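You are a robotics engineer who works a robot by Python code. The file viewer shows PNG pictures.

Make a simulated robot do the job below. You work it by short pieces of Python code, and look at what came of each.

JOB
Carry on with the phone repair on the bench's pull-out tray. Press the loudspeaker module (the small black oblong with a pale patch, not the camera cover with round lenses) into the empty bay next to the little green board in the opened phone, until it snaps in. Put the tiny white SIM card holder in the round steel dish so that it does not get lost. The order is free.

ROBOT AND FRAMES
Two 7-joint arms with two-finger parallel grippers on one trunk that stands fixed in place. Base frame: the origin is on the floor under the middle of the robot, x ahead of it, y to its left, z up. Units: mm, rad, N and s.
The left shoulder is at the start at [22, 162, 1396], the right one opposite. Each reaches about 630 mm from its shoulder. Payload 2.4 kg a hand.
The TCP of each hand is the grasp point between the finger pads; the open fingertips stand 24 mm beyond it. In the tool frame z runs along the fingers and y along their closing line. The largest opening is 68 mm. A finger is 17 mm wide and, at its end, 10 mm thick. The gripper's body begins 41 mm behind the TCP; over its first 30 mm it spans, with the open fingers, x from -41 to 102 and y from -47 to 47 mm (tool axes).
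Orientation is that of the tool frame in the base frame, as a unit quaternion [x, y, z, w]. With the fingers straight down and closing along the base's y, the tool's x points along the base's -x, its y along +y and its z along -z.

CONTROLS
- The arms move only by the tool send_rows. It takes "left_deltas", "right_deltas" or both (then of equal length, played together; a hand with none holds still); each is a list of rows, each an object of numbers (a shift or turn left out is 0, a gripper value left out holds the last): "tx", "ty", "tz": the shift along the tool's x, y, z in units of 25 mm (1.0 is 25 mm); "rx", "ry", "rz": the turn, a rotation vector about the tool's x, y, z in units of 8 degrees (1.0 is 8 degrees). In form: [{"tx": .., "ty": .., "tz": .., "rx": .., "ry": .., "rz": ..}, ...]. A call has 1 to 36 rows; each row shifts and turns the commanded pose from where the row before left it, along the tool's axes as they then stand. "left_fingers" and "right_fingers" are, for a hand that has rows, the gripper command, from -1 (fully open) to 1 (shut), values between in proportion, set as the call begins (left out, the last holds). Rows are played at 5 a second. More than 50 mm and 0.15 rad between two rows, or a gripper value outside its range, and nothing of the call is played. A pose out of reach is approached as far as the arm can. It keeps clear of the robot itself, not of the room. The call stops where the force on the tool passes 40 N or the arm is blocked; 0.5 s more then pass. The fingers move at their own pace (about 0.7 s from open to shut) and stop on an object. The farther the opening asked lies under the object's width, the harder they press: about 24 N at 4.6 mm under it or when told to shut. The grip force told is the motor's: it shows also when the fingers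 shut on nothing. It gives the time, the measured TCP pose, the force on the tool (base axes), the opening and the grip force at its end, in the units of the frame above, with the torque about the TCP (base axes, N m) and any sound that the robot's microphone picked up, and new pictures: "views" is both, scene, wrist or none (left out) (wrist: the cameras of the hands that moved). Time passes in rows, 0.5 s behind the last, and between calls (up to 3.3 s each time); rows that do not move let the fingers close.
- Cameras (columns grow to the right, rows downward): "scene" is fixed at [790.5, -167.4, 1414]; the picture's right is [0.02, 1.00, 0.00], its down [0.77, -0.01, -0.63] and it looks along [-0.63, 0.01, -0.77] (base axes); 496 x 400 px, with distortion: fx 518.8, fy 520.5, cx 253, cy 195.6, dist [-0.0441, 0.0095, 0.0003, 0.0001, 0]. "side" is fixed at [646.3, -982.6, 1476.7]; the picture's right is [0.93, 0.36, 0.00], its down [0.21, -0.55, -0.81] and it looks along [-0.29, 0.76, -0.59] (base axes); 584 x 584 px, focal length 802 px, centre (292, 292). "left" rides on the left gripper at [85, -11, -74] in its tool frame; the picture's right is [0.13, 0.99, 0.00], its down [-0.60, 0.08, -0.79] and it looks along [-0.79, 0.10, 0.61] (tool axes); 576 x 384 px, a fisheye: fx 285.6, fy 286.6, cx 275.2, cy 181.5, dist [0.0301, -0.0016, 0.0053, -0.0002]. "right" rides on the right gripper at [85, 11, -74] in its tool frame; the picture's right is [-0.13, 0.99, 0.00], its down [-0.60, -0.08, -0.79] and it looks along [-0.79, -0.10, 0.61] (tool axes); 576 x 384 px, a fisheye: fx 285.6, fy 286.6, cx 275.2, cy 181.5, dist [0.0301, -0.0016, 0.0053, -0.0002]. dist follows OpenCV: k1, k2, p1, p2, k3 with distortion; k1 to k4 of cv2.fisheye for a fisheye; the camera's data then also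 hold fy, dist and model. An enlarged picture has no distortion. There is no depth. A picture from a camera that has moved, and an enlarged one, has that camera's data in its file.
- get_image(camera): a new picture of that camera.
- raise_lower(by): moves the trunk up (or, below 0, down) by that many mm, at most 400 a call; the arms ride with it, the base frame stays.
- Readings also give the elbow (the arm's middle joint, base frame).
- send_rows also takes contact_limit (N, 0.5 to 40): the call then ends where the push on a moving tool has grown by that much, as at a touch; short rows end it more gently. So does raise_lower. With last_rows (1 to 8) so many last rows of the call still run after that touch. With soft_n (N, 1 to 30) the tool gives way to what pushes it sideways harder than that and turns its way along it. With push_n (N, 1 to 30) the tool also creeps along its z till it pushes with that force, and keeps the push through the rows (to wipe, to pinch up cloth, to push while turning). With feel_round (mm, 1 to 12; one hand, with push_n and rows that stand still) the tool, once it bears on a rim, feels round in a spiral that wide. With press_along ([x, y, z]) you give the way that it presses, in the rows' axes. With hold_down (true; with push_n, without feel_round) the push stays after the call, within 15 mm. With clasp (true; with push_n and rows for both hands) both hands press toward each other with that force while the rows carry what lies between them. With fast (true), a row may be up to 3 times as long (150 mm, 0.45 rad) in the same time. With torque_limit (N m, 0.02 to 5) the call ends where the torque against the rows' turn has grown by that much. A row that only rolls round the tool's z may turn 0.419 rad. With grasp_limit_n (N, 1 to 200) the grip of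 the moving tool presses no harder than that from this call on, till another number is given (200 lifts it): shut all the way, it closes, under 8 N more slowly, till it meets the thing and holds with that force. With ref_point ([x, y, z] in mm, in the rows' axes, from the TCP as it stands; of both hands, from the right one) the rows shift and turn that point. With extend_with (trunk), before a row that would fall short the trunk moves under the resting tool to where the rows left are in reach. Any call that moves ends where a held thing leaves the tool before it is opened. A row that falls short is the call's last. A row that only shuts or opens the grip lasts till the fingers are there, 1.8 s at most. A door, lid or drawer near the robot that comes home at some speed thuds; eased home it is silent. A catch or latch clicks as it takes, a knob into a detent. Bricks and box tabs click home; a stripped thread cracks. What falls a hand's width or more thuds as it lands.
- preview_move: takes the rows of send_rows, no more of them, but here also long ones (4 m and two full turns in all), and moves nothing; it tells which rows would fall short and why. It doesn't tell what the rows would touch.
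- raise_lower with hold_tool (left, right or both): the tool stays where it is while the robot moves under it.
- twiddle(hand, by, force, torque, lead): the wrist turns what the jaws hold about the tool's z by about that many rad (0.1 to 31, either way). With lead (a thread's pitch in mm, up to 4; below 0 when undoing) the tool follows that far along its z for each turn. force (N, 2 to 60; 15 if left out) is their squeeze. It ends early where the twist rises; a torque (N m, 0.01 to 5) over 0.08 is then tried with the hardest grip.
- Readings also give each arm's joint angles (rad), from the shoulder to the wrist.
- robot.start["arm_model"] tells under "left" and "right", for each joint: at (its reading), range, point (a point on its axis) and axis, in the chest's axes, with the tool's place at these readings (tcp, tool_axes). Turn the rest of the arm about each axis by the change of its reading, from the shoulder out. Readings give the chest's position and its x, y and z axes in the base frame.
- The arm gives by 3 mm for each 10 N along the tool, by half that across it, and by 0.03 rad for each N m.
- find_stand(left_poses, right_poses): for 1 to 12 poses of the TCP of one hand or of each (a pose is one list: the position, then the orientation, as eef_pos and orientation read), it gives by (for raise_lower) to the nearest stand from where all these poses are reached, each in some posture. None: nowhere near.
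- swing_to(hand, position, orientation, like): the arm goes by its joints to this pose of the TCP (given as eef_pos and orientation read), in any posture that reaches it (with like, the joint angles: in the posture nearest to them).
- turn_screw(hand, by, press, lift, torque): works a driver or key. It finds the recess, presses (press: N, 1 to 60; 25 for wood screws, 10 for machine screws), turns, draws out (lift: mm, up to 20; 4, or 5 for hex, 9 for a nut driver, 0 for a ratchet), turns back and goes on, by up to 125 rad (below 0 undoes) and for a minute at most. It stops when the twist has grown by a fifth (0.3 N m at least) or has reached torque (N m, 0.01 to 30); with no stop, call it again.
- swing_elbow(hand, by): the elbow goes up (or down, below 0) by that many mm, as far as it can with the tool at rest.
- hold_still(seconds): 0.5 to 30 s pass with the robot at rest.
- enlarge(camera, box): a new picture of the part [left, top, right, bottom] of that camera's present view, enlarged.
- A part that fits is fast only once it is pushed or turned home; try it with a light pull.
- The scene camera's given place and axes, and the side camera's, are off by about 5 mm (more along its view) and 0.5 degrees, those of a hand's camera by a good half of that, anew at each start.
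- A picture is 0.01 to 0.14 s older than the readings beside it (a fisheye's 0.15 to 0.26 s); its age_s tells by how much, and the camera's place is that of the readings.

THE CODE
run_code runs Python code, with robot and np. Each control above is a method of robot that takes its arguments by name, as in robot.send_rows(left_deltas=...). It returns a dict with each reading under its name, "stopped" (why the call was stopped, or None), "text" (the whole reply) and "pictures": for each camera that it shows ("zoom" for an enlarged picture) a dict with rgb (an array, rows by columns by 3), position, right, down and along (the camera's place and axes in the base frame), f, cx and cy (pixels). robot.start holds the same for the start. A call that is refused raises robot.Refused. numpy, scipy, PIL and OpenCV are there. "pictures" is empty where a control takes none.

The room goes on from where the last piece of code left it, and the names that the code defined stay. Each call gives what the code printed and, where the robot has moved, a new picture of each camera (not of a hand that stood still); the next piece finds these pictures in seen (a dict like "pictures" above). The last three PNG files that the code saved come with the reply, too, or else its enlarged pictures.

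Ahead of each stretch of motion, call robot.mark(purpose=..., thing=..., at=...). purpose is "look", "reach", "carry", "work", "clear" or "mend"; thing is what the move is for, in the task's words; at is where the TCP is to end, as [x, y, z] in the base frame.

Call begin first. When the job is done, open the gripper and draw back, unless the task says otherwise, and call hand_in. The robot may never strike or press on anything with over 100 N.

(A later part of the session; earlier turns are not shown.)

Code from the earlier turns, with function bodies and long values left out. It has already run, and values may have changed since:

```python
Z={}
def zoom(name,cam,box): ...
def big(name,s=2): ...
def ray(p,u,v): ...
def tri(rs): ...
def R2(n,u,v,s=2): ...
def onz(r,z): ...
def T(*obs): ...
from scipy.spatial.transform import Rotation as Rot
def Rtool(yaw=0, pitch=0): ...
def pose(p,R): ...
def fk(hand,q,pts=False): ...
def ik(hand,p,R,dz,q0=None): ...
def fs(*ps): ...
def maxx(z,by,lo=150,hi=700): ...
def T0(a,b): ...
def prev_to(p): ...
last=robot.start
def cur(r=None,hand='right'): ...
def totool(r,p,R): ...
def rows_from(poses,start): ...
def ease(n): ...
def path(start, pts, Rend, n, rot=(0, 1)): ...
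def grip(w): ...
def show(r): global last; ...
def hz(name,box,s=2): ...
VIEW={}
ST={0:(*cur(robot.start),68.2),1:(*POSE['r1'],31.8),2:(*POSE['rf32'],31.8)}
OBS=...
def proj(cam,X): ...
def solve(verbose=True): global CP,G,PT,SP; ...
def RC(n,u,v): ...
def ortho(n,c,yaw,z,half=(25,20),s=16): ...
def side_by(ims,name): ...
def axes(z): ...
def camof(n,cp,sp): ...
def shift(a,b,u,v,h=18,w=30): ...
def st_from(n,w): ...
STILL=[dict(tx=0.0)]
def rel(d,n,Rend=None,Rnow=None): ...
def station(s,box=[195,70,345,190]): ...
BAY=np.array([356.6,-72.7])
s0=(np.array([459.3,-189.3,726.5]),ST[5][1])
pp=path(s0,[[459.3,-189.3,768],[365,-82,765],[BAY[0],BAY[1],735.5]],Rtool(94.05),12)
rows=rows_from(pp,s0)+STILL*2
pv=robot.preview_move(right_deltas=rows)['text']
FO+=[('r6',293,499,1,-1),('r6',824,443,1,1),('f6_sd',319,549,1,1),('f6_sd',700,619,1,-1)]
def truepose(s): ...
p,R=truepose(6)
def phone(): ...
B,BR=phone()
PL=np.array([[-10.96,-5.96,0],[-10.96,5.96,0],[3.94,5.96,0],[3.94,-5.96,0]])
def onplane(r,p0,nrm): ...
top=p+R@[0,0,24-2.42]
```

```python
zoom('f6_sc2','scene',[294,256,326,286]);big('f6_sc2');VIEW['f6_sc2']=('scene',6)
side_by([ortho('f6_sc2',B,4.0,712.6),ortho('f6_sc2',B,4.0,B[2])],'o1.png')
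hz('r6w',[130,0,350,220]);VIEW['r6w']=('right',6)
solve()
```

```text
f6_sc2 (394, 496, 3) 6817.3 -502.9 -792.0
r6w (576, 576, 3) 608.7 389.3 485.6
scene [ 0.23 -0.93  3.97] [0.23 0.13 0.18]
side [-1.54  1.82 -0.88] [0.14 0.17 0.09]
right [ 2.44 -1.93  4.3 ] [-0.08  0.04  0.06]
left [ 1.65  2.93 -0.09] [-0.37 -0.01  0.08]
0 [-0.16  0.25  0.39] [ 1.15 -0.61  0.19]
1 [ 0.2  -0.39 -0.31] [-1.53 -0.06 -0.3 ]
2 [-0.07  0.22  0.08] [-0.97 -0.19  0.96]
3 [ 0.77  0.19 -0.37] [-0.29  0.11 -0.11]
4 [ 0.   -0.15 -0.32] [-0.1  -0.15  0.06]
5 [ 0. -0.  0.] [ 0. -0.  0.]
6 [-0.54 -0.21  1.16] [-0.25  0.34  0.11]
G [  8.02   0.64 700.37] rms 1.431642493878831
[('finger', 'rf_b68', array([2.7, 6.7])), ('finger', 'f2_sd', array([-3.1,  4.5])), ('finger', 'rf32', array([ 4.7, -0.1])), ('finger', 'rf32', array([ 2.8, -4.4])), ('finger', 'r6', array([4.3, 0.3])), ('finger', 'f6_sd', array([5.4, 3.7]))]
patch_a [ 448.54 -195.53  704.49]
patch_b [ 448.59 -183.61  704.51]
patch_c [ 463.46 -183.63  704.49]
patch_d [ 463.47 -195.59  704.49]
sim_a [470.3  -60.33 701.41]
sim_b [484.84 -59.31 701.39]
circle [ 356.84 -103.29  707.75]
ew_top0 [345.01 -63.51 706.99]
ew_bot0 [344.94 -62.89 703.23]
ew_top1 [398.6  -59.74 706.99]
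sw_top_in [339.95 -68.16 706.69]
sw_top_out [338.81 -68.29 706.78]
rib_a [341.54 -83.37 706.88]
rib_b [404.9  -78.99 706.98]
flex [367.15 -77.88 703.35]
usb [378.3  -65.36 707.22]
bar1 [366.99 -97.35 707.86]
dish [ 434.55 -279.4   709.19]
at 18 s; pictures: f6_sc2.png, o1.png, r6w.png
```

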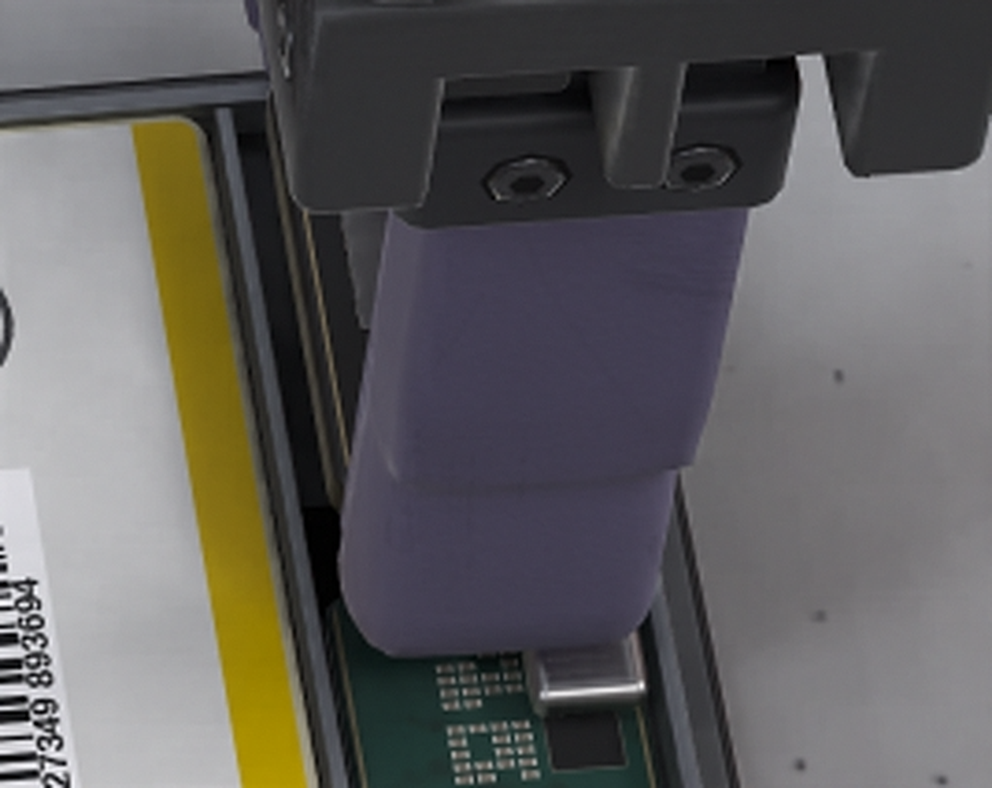

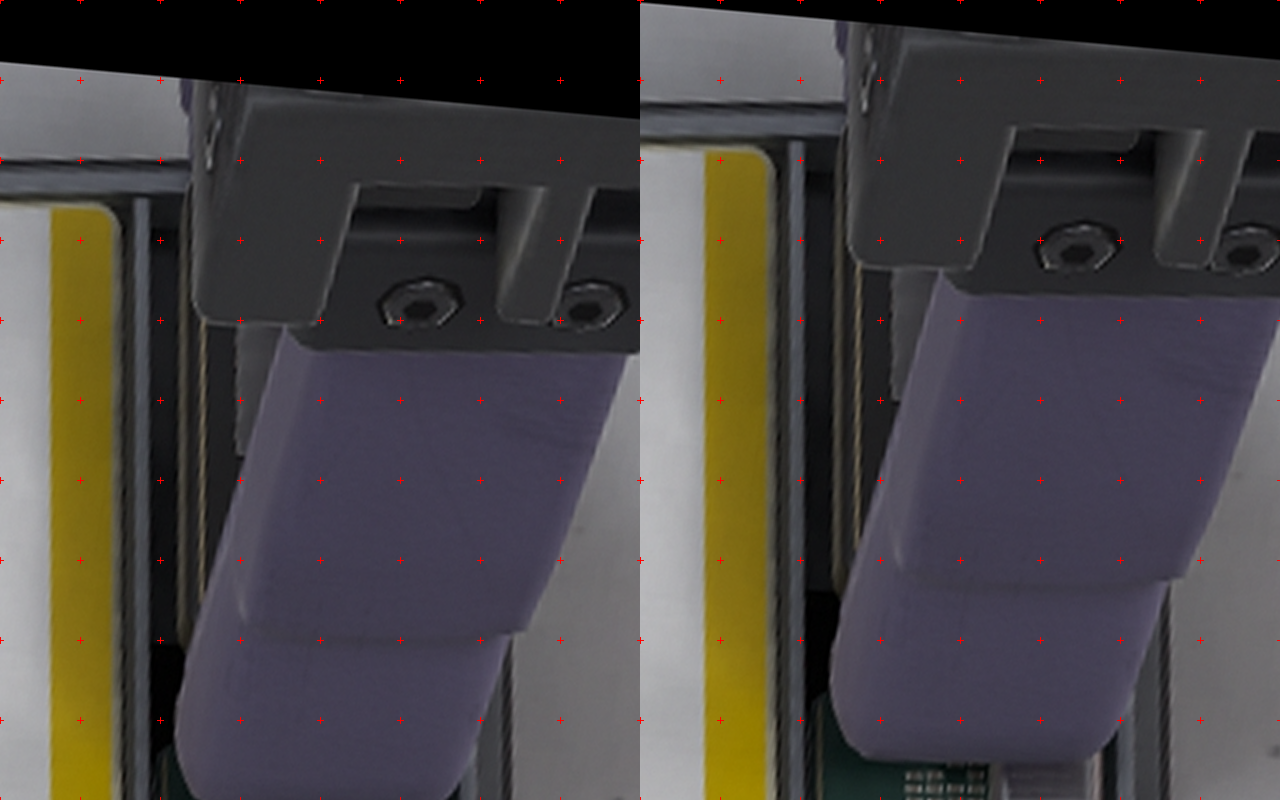

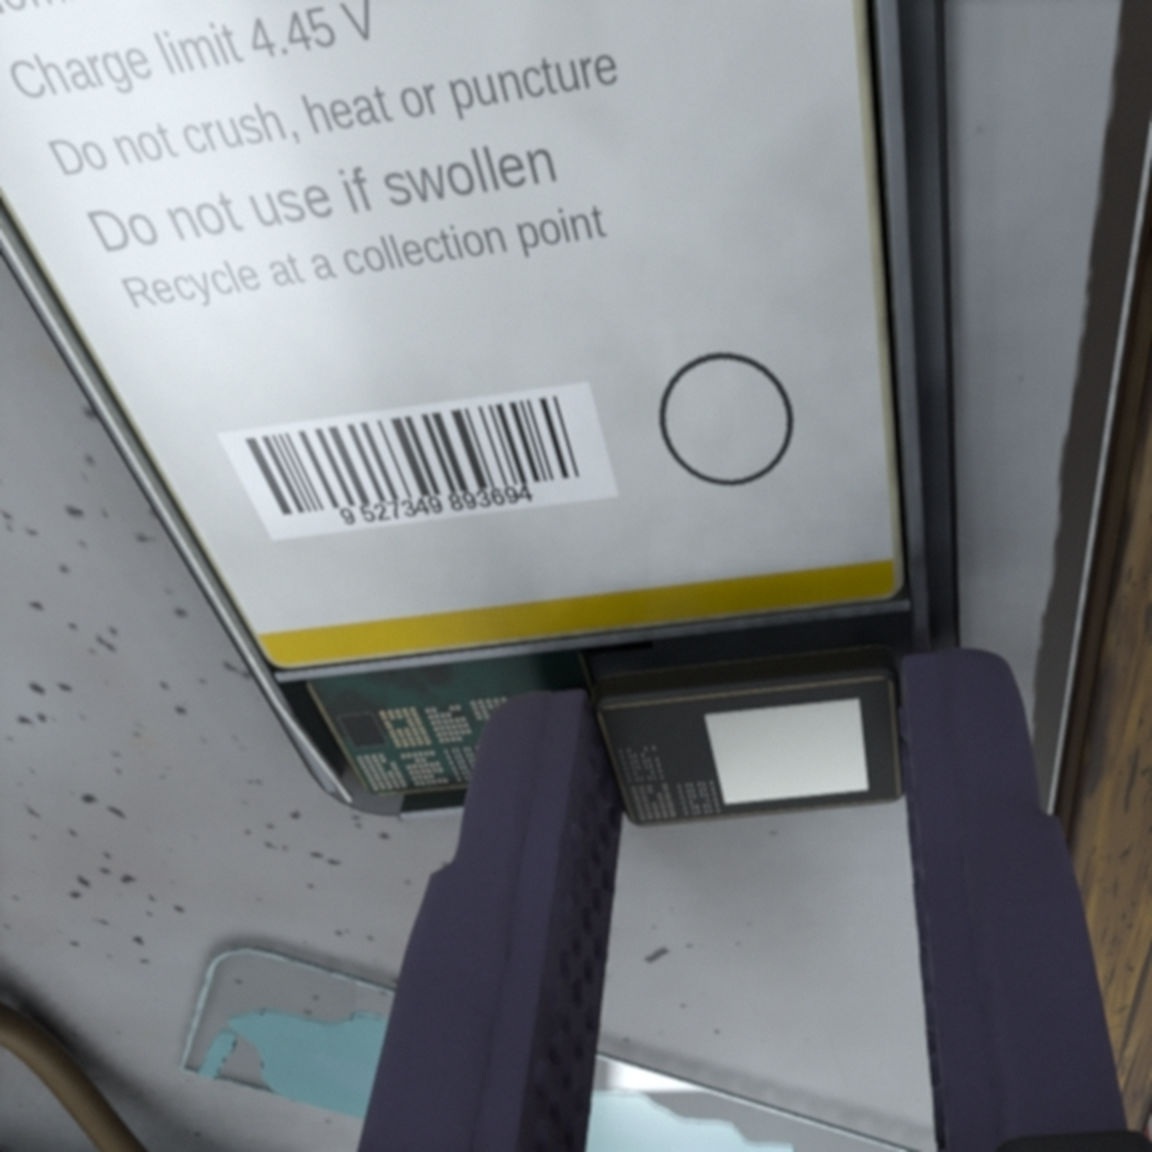

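```python
X,e=tri([RC('f6_sc2',361,328),RC('r6',493,541),RC('f6_sd',569,549)]);off=(X-B)@BR-PL[3];print(off,e)
d=BR@np.array([-off[0]-0.1,-off[1],-4.2])
robot.mark(purpose='carry',thing='loudspeaker module',at=[356.7,-72.7,731.2])
show(robot.send_rows(right_deltas=rel([d[0],d[1],-1.6],1)+rel([0,0,-2.6],3)+STILL*2,contact_limit=2.5))
station(7)
zoom('f7_sc','scene',[294,256,326,286]);big('f7_sc');VIEW['f7_sc']=('scene',7)
zoom('f7_sd','side',[298,305,358,365]);big('f7_sd');VIEW['f7_sd']=('side',7)
```

```text
[0.33 0.48 7.04] [np.float64(0.09337285237368888), np.float64(0.05999208871402699), np.float64(0.06124113087429431)]
time: 19.5
left_eef_pos: [226.1, -5.8, 651.5]
left_orientation: [0.001, 1.0, 0.001, 0.0]
left_wrist_force: [-0.7, -0.5, 1.2]
left_mean force: [-0.25, -0.35, -0.16]
left_ft_torque: [-0.01, 0.03, 0.0]
left_opening: 67.8
left_grip_force: 0.1
left_joint angles: [0.094, 0.002, -0.757, 1.868, -0.042, -1.824, 0.747]
left_elbow: [59.8, 144.9, 788.3]
right_eef_pos: [356.9, -72.3, 731.0]
right_orientation: [0.727, -0.687, 0.003, 0.001]
right_wrist_force: [-0.2, -0.3, 0.2]
right_mean force: [0.04, -0.98, 2.11]
right_ft_torque: [-0.01, -0.01, -0.02]
right_opening: 29.8
right_grip_force: 11.9
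right_joint angles: [0.948, 0.482, -1.094, 1.751, 0.906, -1.723, -0.579]
right_elbow: [226.6, -249.0, 882.6]
right joints allow a turn about the tool's z of: [1.745, -2.618]
trunk travel left (down, up): [-244.0, 605.0]
chest position: [41.5, -0.4, 1031.9]
chest axes: [[0.9879, 0.0001, -0.155], [0.0, 1.0, 0.0008], [0.155, -0.0008, 0.9879]]
stopped in row 6 (right hand): the force on the tool changed by as much as was asked; the commanded pose now lies on the row's line, as far along as the tool got
r7 (576, 576, 3) 1022.4 308.6 486.3
cam-derived tcp [356.74 -72.65 731.1 ]
f7_sc (394, 496, 3) 6817.3 -502.9 -792.0
f7_sd (584, 584, 3) 7808.7 -58.4 -126.5
at 20 s; pictures: scene, right, side, r7.png, f7_sc.png, f7_sd.png
```

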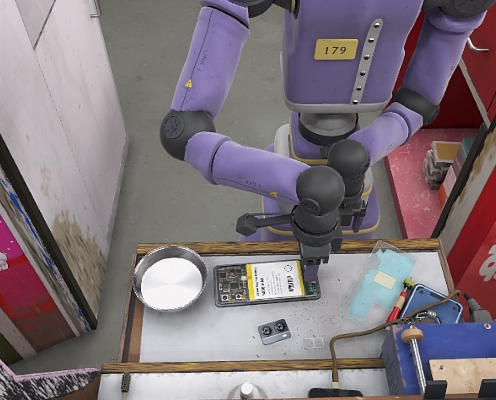

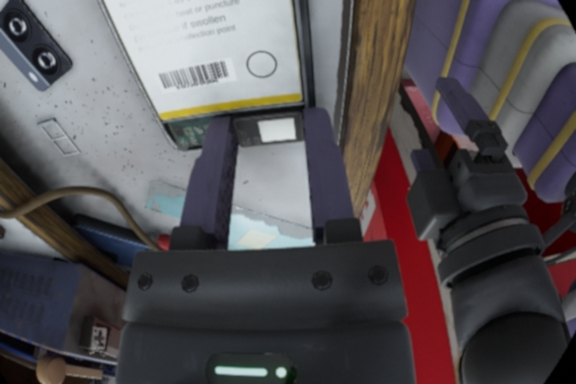

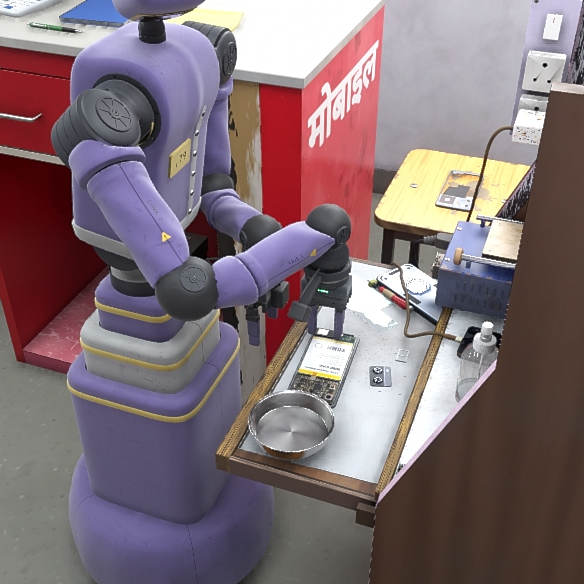

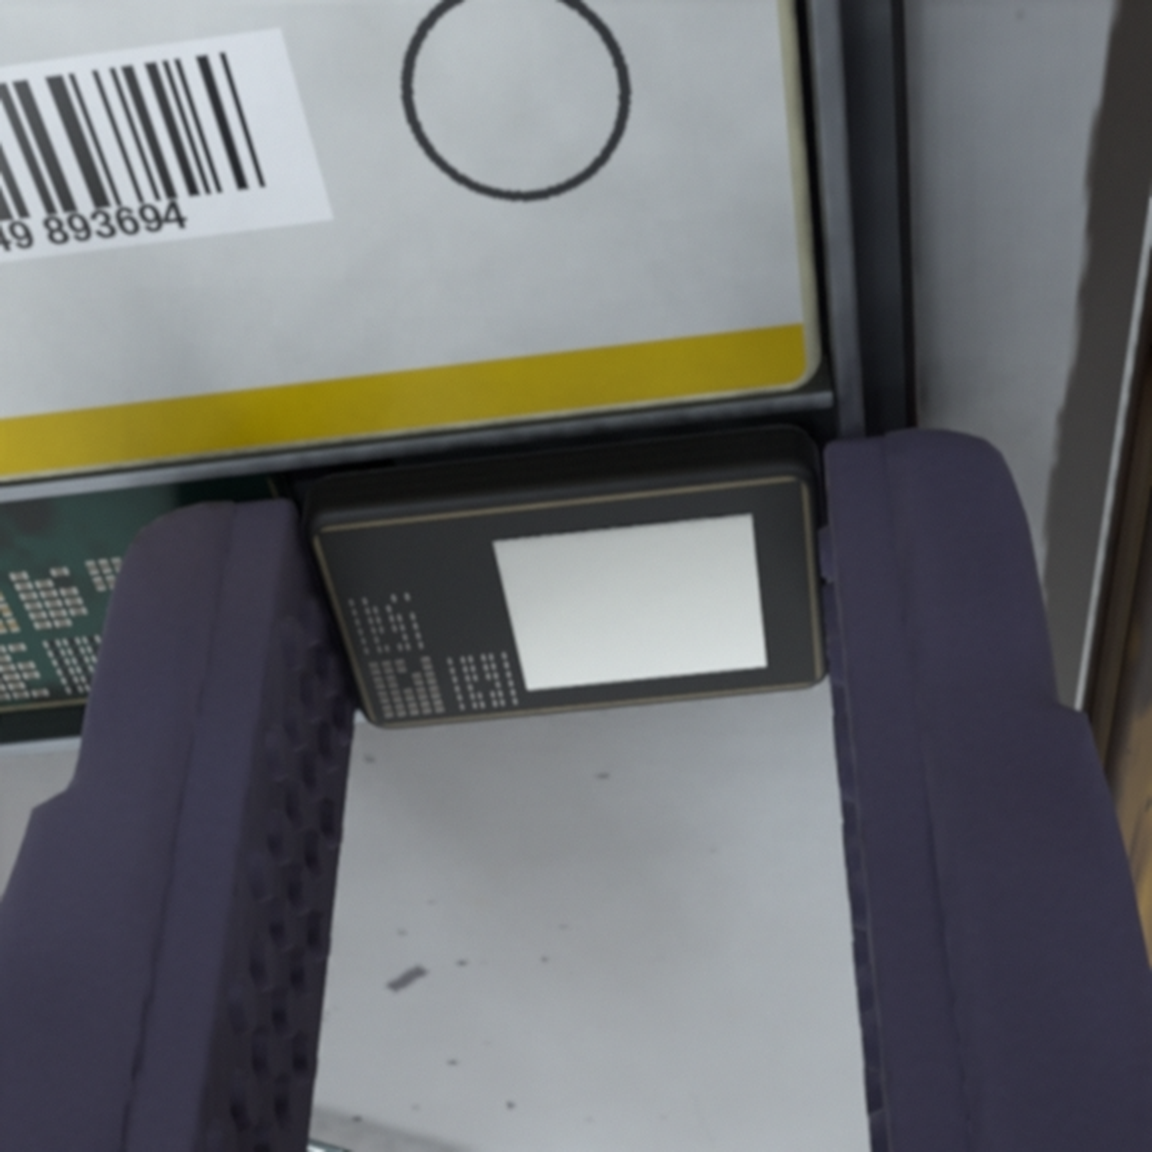

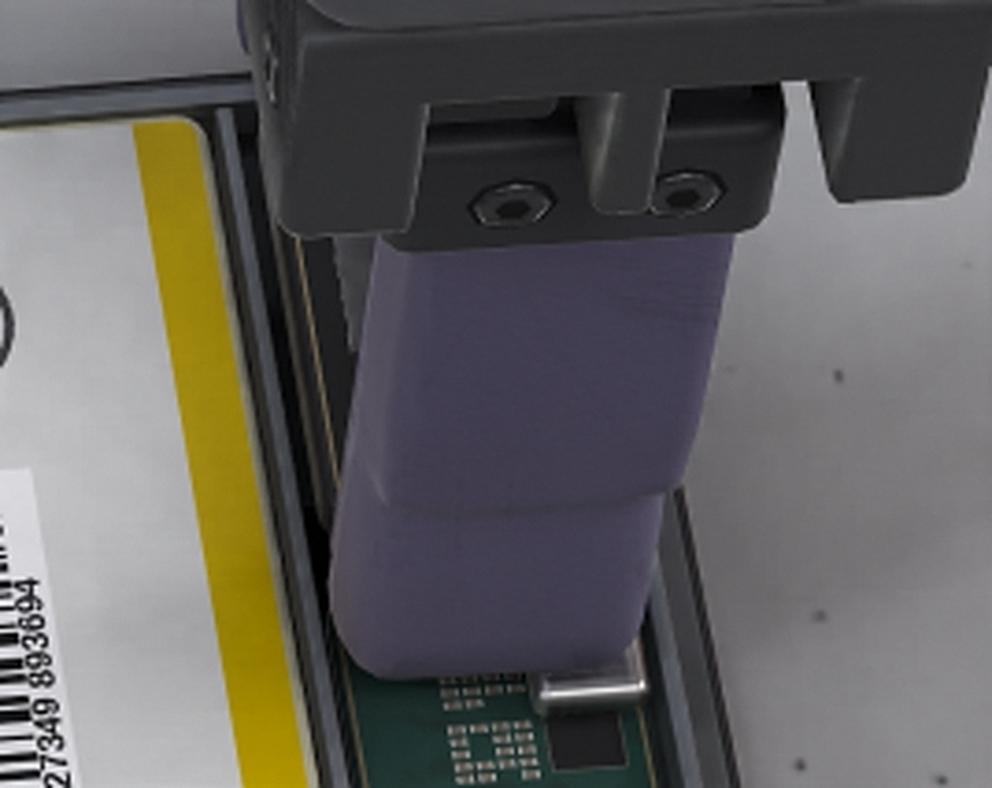

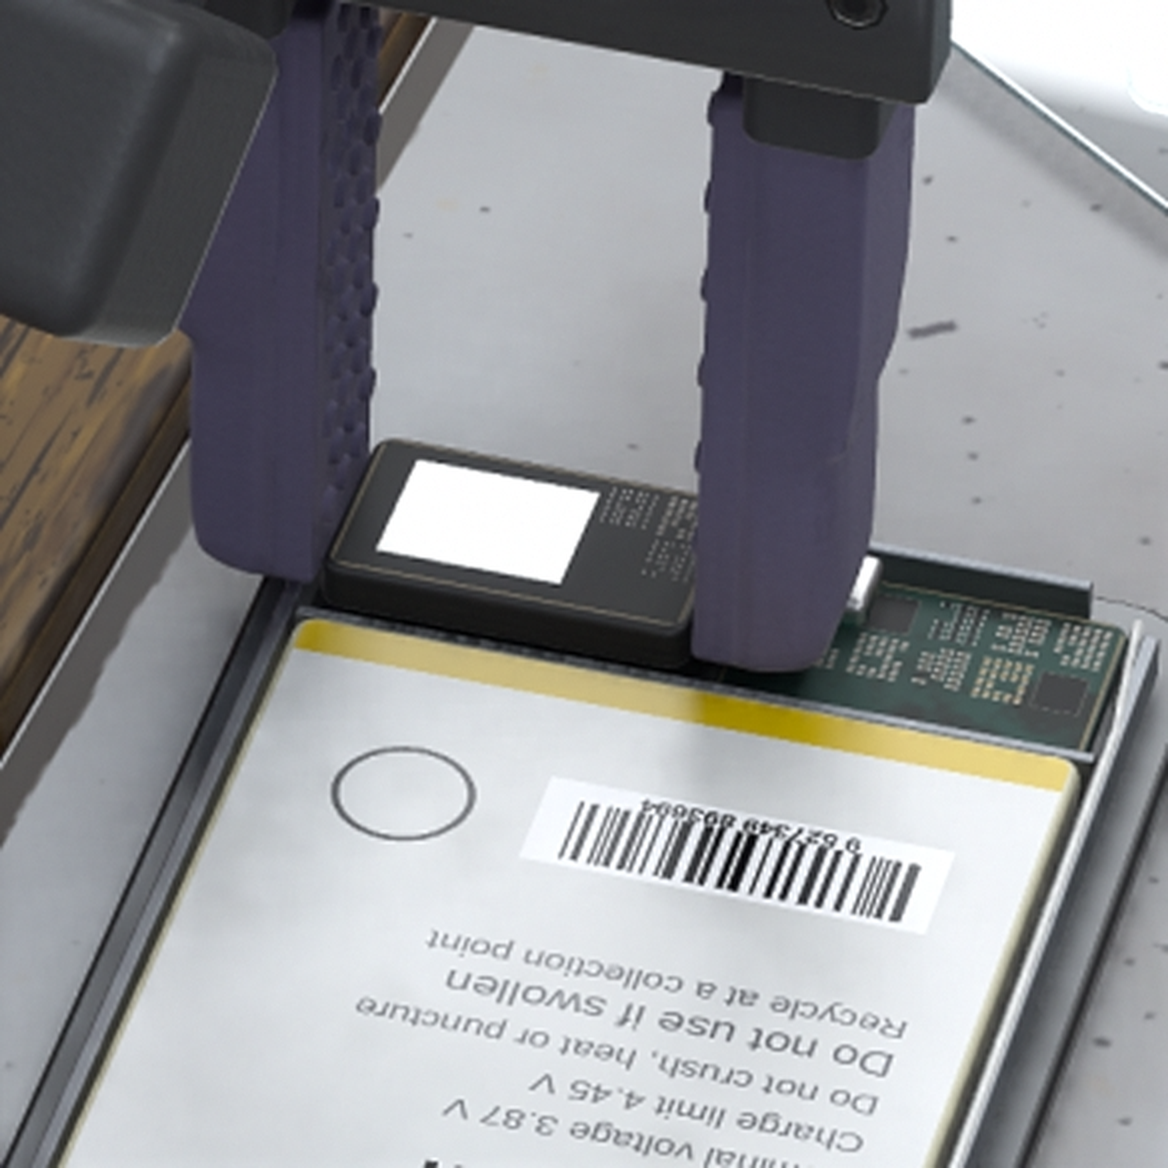

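```python
X,e=tri([RC('f7_sc',352,352),RC('f7_sd',561,585)]);off=(X-B)@BR-PL[3];print(off,e,'bottom vs wall top',off[2]-4.12)
Q=np.array([onz(RC('f7_sd',*a),X[2]) for a in [(376,551),(417,459),(600,492),(561,585)]]);q=(Q-B)@BR;d=q[2]+q[3]-q[0]-q[1];print((q-PL).mean(0),np.degrees(np.arctan2(d[1],d[0])))
for u,v in((590,740),(170,135),(260,700),(838,376)): print(shift(Z['f6_sc2'],Z['f7_sc'],u,v,14,22))
for u,v in((400,790),(1060,695),(900,900)): print(shift(Z['f6_sd'],Z['f7_sd'],u,v,40,50))
side_by([ortho('f7_sc',B,4.0,X[2]),ortho('f7_sc',B,4.0,B[2])],'o1.png')
```

```text
[-0.18  0.32  3.52] [np.float64(0.09013053968476277), np.float64(0.0901305396846391)] bottom vs wall top -0.6020193899835204
[-0.09  0.3   3.52] 0.2992269436697703
(array([0., 0.]), 0.9755775928497314)
(array([1.5, 0. ]), 0.9883132576942444)
(array([ 1. , -0.5]), 0.9402548670768738)
(array([0., 0.]), 0.9670314192771912)
(array([ 0. , -0.5]), 0.9940903186798096)
(array([ 0. , -0.5]), 0.9946910738945007)
(array([0., 0.]), 0.9958610534667969)
at 20 s; pictures: o1.png
```

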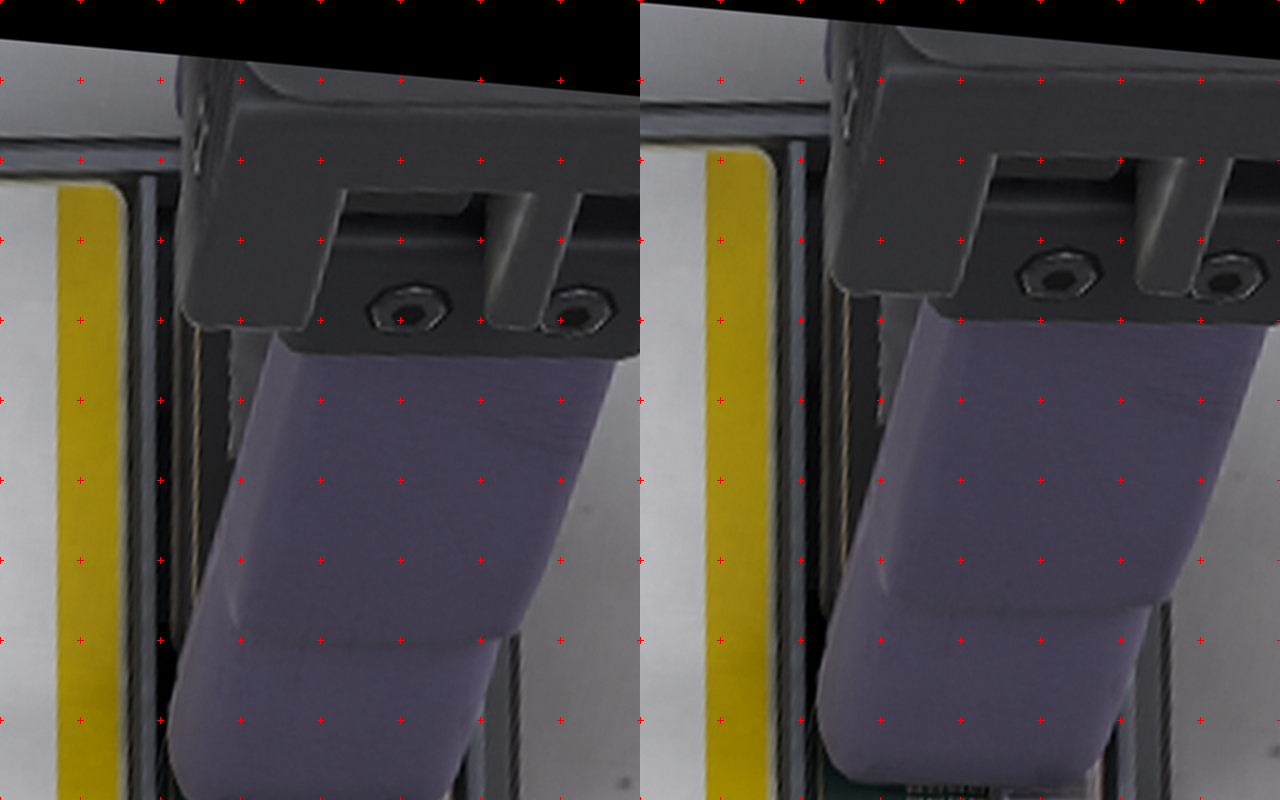

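```python
robot.mark(purpose='work',thing='loudspeaker module',at=[356.8,-72.9,730.0])
show(robot.send_rows(right_deltas=rel([0.1,-0.3,-0.4],1)+rel([0,0,-1.8],3)+STILL*2,contact_limit=8))
station(8)
zoom('f8_sc','scene',[294,256,326,286]);big('f8_sc');VIEW['f8_sc']=('scene',8)
zoom('f8_sd','side',[298,305,358,365]);big('f8_sd');VIEW['f8_sd']=('side',8)
a,_=shift(Z['f7_sc'],Z['f8_sc'],352,352,14,28);b,_=shift(Z['f7_sd'],Z['f8_sd'],561,585,14,28)
X,e=tri([RC('f8_sc',*(a+[352,352])),RC('f8_sd',*(b+[561,585]))]);off=(X-B)@BR-PL[3];print(a,b,off,e,'bottom vs wall top',off[2]-4.12)
print([shift(Z['r7'],Z['r8'],*a) for a in [(752,514),(767,666),(527,691),(493,541)]])
```

```text
time: 20.9
left_eef_pos: [225.9, -5.6, 651.4]
left_orientation: [0.001, 1.0, 0.001, 0.0]
left_wrist_force: [0.1, 0.3, -0.3]
left_mean force: [-0.14, -0.1, 0.05]
left_ft_torque: [0.01, 0.01, 0.01]
left_opening: 67.8
left_grip_force: 0.0
left_joint angles: [0.094, 0.002, -0.757, 1.866, -0.04, -1.822, 0.745]
left_elbow: [62.4, 145.3, 788.7]
right_eef_pos: [356.8, -73.1, 730.4]
right_orientation: [0.727, -0.687, 0.003, -0.001]
right_wrist_force: [-1.7, 1.9, 5.3]
right_mean force: [-0.41, 0.68, 4.67]
right_ft_torque: [0.06, -0.04, 0.0]
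right_opening: 29.8
right_grip_force: 11.5
right_joint angles: [0.946, 0.485, -1.094, 1.751, 0.904, -1.717, -0.583]
right_elbow: [225.5, -252.5, 883.1]
right joints allow a turn about the tool's z of: [1.745, -2.618]
trunk travel left (down, up): [-244.0, 605.0]
chest position: [40.9, -0.6, 1031.0]
chest axes: [[0.988, 0.0001, -0.1544], [0.0, 1.0, 0.0006], [0.1544, -0.0006, 0.988]]
r8 (576, 576, 3) 1022.4 308.6 486.3
cam-derived tcp [355.85 -72.15 731.14]
f8_sc (394, 496, 3) 6817.3 -502.9 -792.0
f8_sd (584, 584, 3) 7808.7 -58.4 -126.5
[-10.5  -1. ] [-3.  7.] [-0.32 -0.29  3.33] [np.float64(0.1744823730352965), np.float64(0.17448237303528943)] bottom vs wall top -0.7864491563495859
[(array([0., 0.]), 0.9997970461845398), (array([0., 0.]), 0.9998798966407776), (array([0., 0.]), 0.9997921586036682), (array([0., 0.]), 0.9997823238372803)]
at 21 s; pictures: scene, side, r8.png, f8_sc.png, f8_sd.png
```

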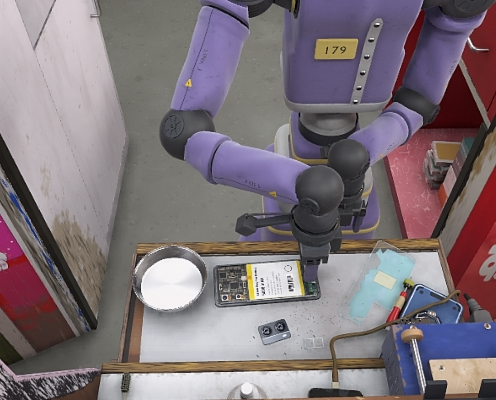

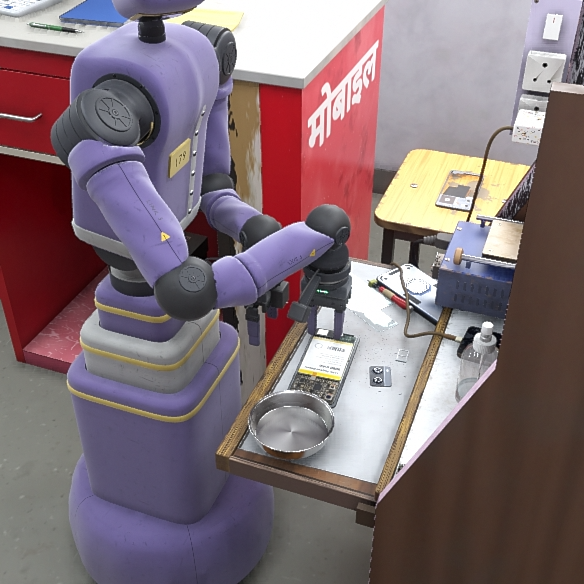

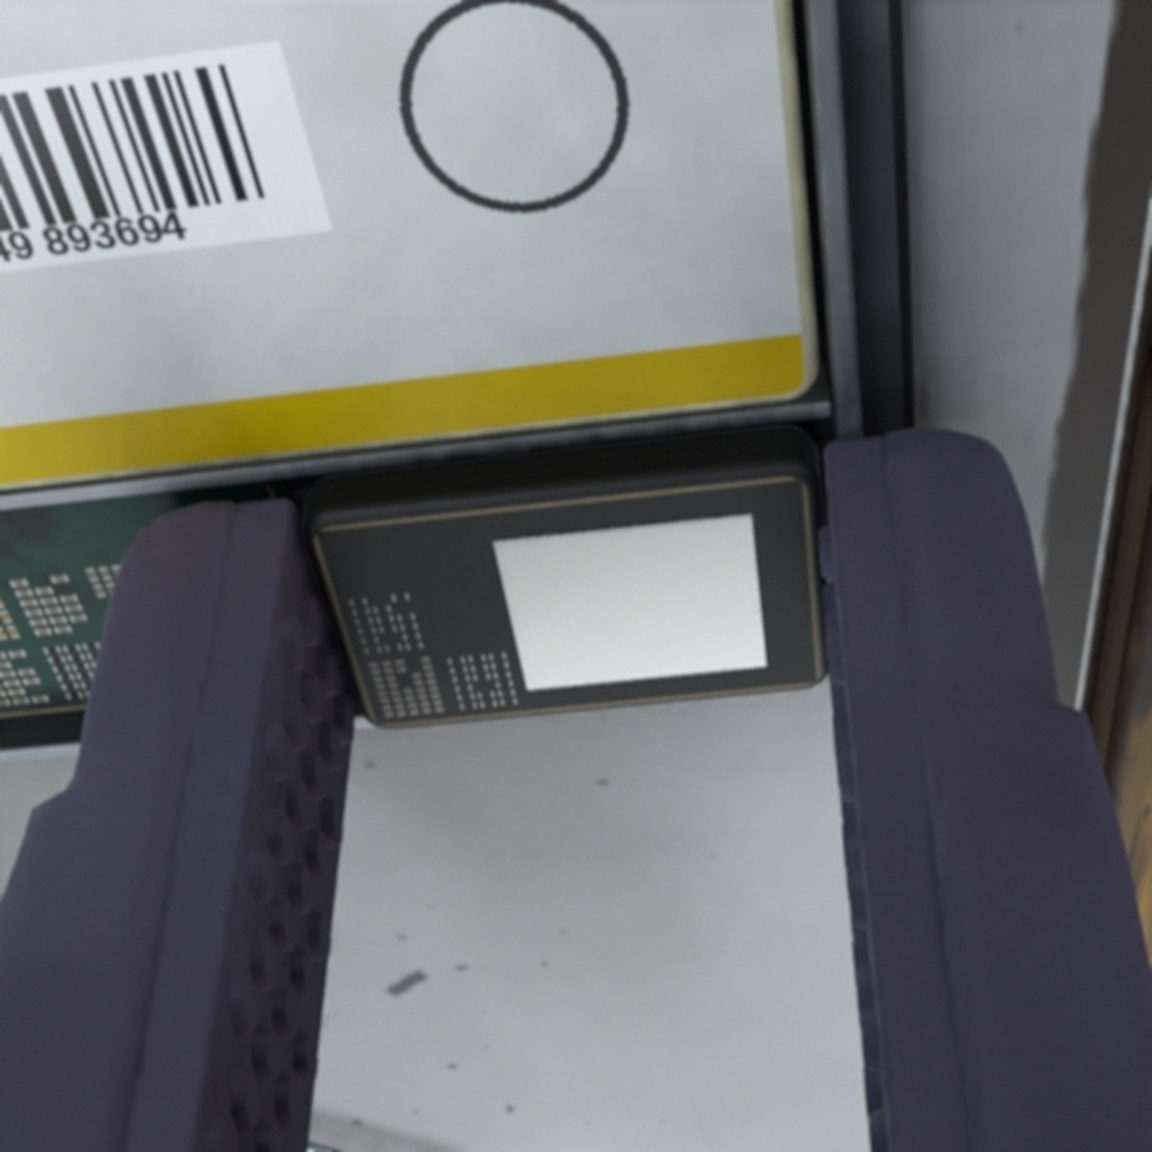

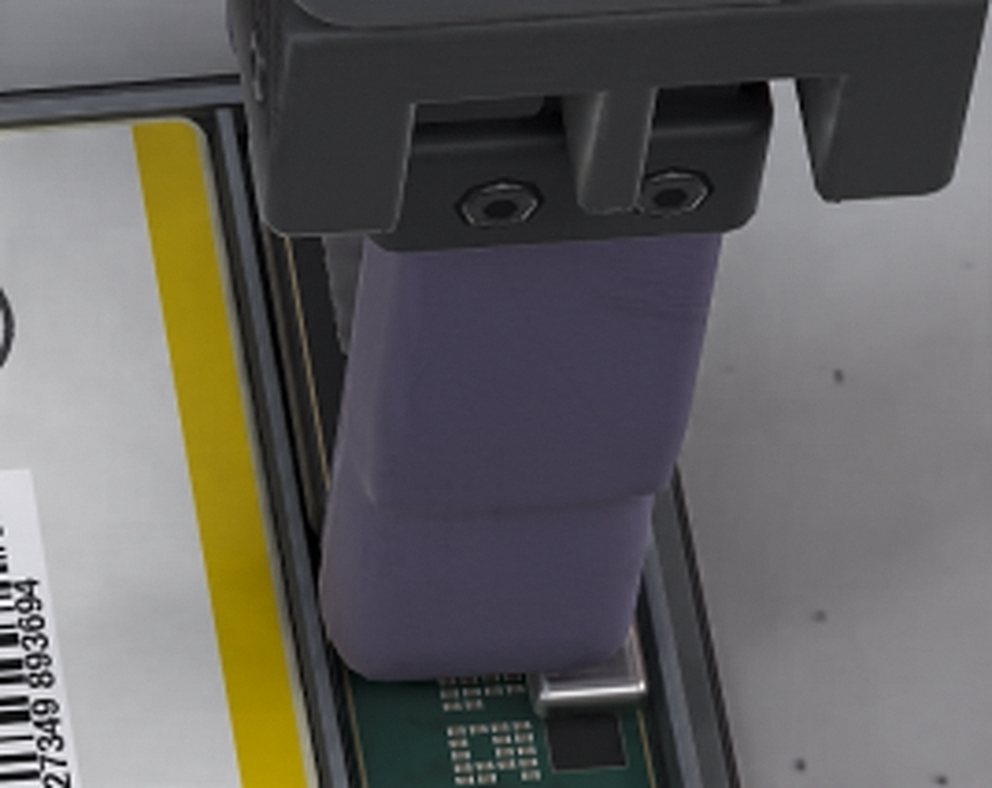

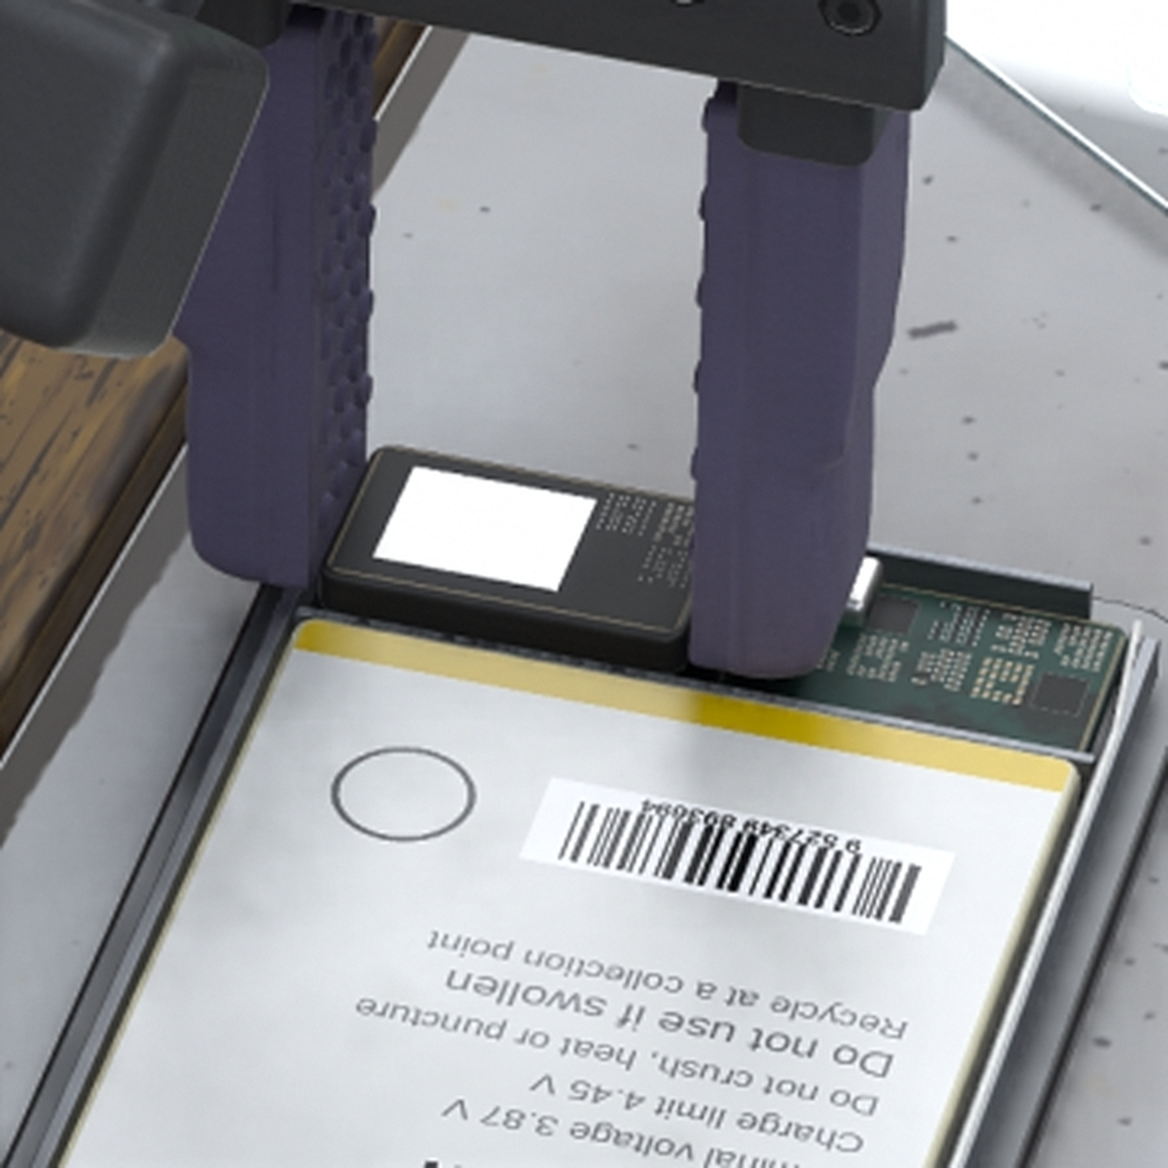

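```python
robot.mark(purpose='clear',thing='loudspeaker module',at=[356.8,-72.7,737])
show(robot.send_rows(right_deltas=rel([0.1,0.15,1.9],1)))
if last['right_wrist_force'][2]<2.5:
    show(robot.send_rows(right_deltas=STILL*3+rel([0,0,6],2)+STILL,right_fingers=grip(35)))
    station(9)
    zoom('f9_sc','scene',[294,256,326,286]);big('f9_sc');VIEW['f9_sc']=('scene',9)
    zoom('f9_sd','side',[298,305,358,365]);big('f9_sd');VIEW['f9_sd']=('side',9)
```

```text
time: 21.2
left_eef_pos: [226.0, -5.8, 651.4]
left_orientation: [0.001, 1.0, 0.001, 0.0]
left_wrist_force: [1.0, -0.1, 0.3]
left_ft_torque: [-0.01, -0.06, 0.04]
left_opening: 67.8
left_grip_force: 0.1
left_joint angles: [0.094, 0.002, -0.757, 1.866, -0.04, -1.824, 0.745]
left_elbow: [62.4, 145.3, 788.7]
right_eef_pos: [356.9, -73.0, 730.5]
right_orientation: [0.727, -0.687, 0.004, 0.0]
right_wrist_force: [0.1, -1.0, 2.5]
right_ft_torque: [0.0, -0.02, -0.01]
right_opening: 29.8
right_grip_force: 11.2
right_joint angles: [0.948, 0.482, -1.094, 1.749, 0.904, -1.721, -0.581]
right_elbow: [225.8, -253.2, 882.0]
right joints allow a turn about the tool's z of: [1.745, -2.618]
trunk travel left (down, up): [-244.0, 605.0]
chest position: [41.0, -0.8, 1030.9]
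chest axes: [[0.988, 0.0001, -0.1545], [0.0, 1.0, 0.0008], [0.1545, -0.0008, 0.988]]
at 21 s; pictures: scene, side
```

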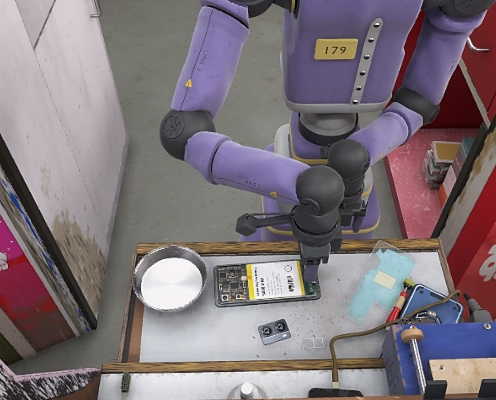

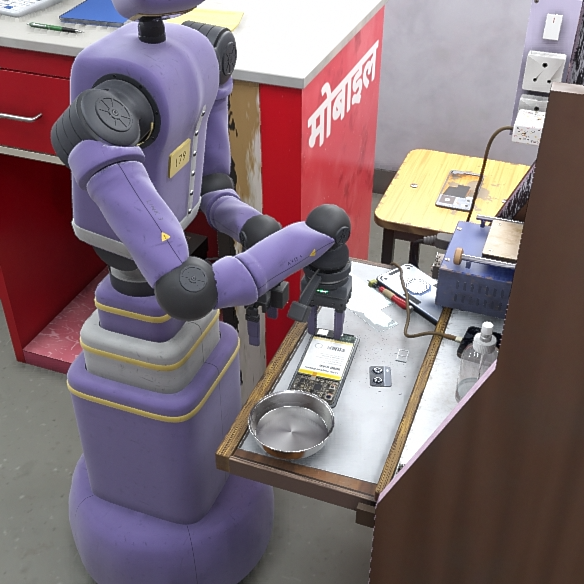

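```python
show(robot.send_rows(right_deltas=STILL*3+rel([0,0,6],2)+STILL*2,right_fingers=grip(35)))
station(9)
zoom('f9_sc','scene',[294,256,326,286]);big('f9_sc');VIEW['f9_sc']=('scene',9)
zoom('f9_sd','side',[298,305,358,365]);big('f9_sd');VIEW['f9_sd']=('side',9)
```

```text
time: 23.3
left_eef_pos: [226.0, -5.8, 651.5]
left_orientation: [0.001, 1.0, 0.001, 0.0]
left_wrist_force: [0.8, -0.4, 0.8]
left_mean force: [0.14, -0.07, -0.24]
left_ft_torque: [-0.04, -0.01, 0.0]
left_opening: 67.8
left_grip_force: 0.0
left_joint angles: [0.094, 0.002, -0.757, 1.868, -0.042, -1.824, 0.747]
left_elbow: [62.7, 145.9, 789.2]
right_eef_pos: [356.9, -73.3, 737.4]
right_orientation: [0.727, -0.687, 0.003, 0.001]
right_wrist_force: [0.1, 0.4, 0.3]
right_mean force: [-0.49, -0.06, 0.21]
right_ft_torque: [-0.01, 0.02, 0.01]
right_opening: 35.1
right_grip_force: 0.0
right_joint angles: [0.955, 0.485, -1.087, 1.766, 0.916, -1.74, -0.572]
right_elbow: [227.1, -251.6, 881.6]
right joints allow a turn about the tool's z of: [1.745, -2.618]
trunk travel left (down, up): [-244.0, 605.0]
chest position: [41.8, -1.2, 1032.8]
chest axes: [[0.9879, 0.0001, -0.155], [0.0, 1.0, 0.0008], [0.155, -0.0008, 0.9879]]
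r9 (576, 576, 3) 1022.4 308.6 486.3
cam-derived tcp [357.67 -73.14 736.77]
f9_sc (394, 496, 3) 6817.3 -502.9 -792.0
f9_sd (584, 584, 3) 7808.7 -58.4 -126.5
at 23 s; pictures: scene, right, side, r9.png, f9_sc.png, f9_sd.png
```

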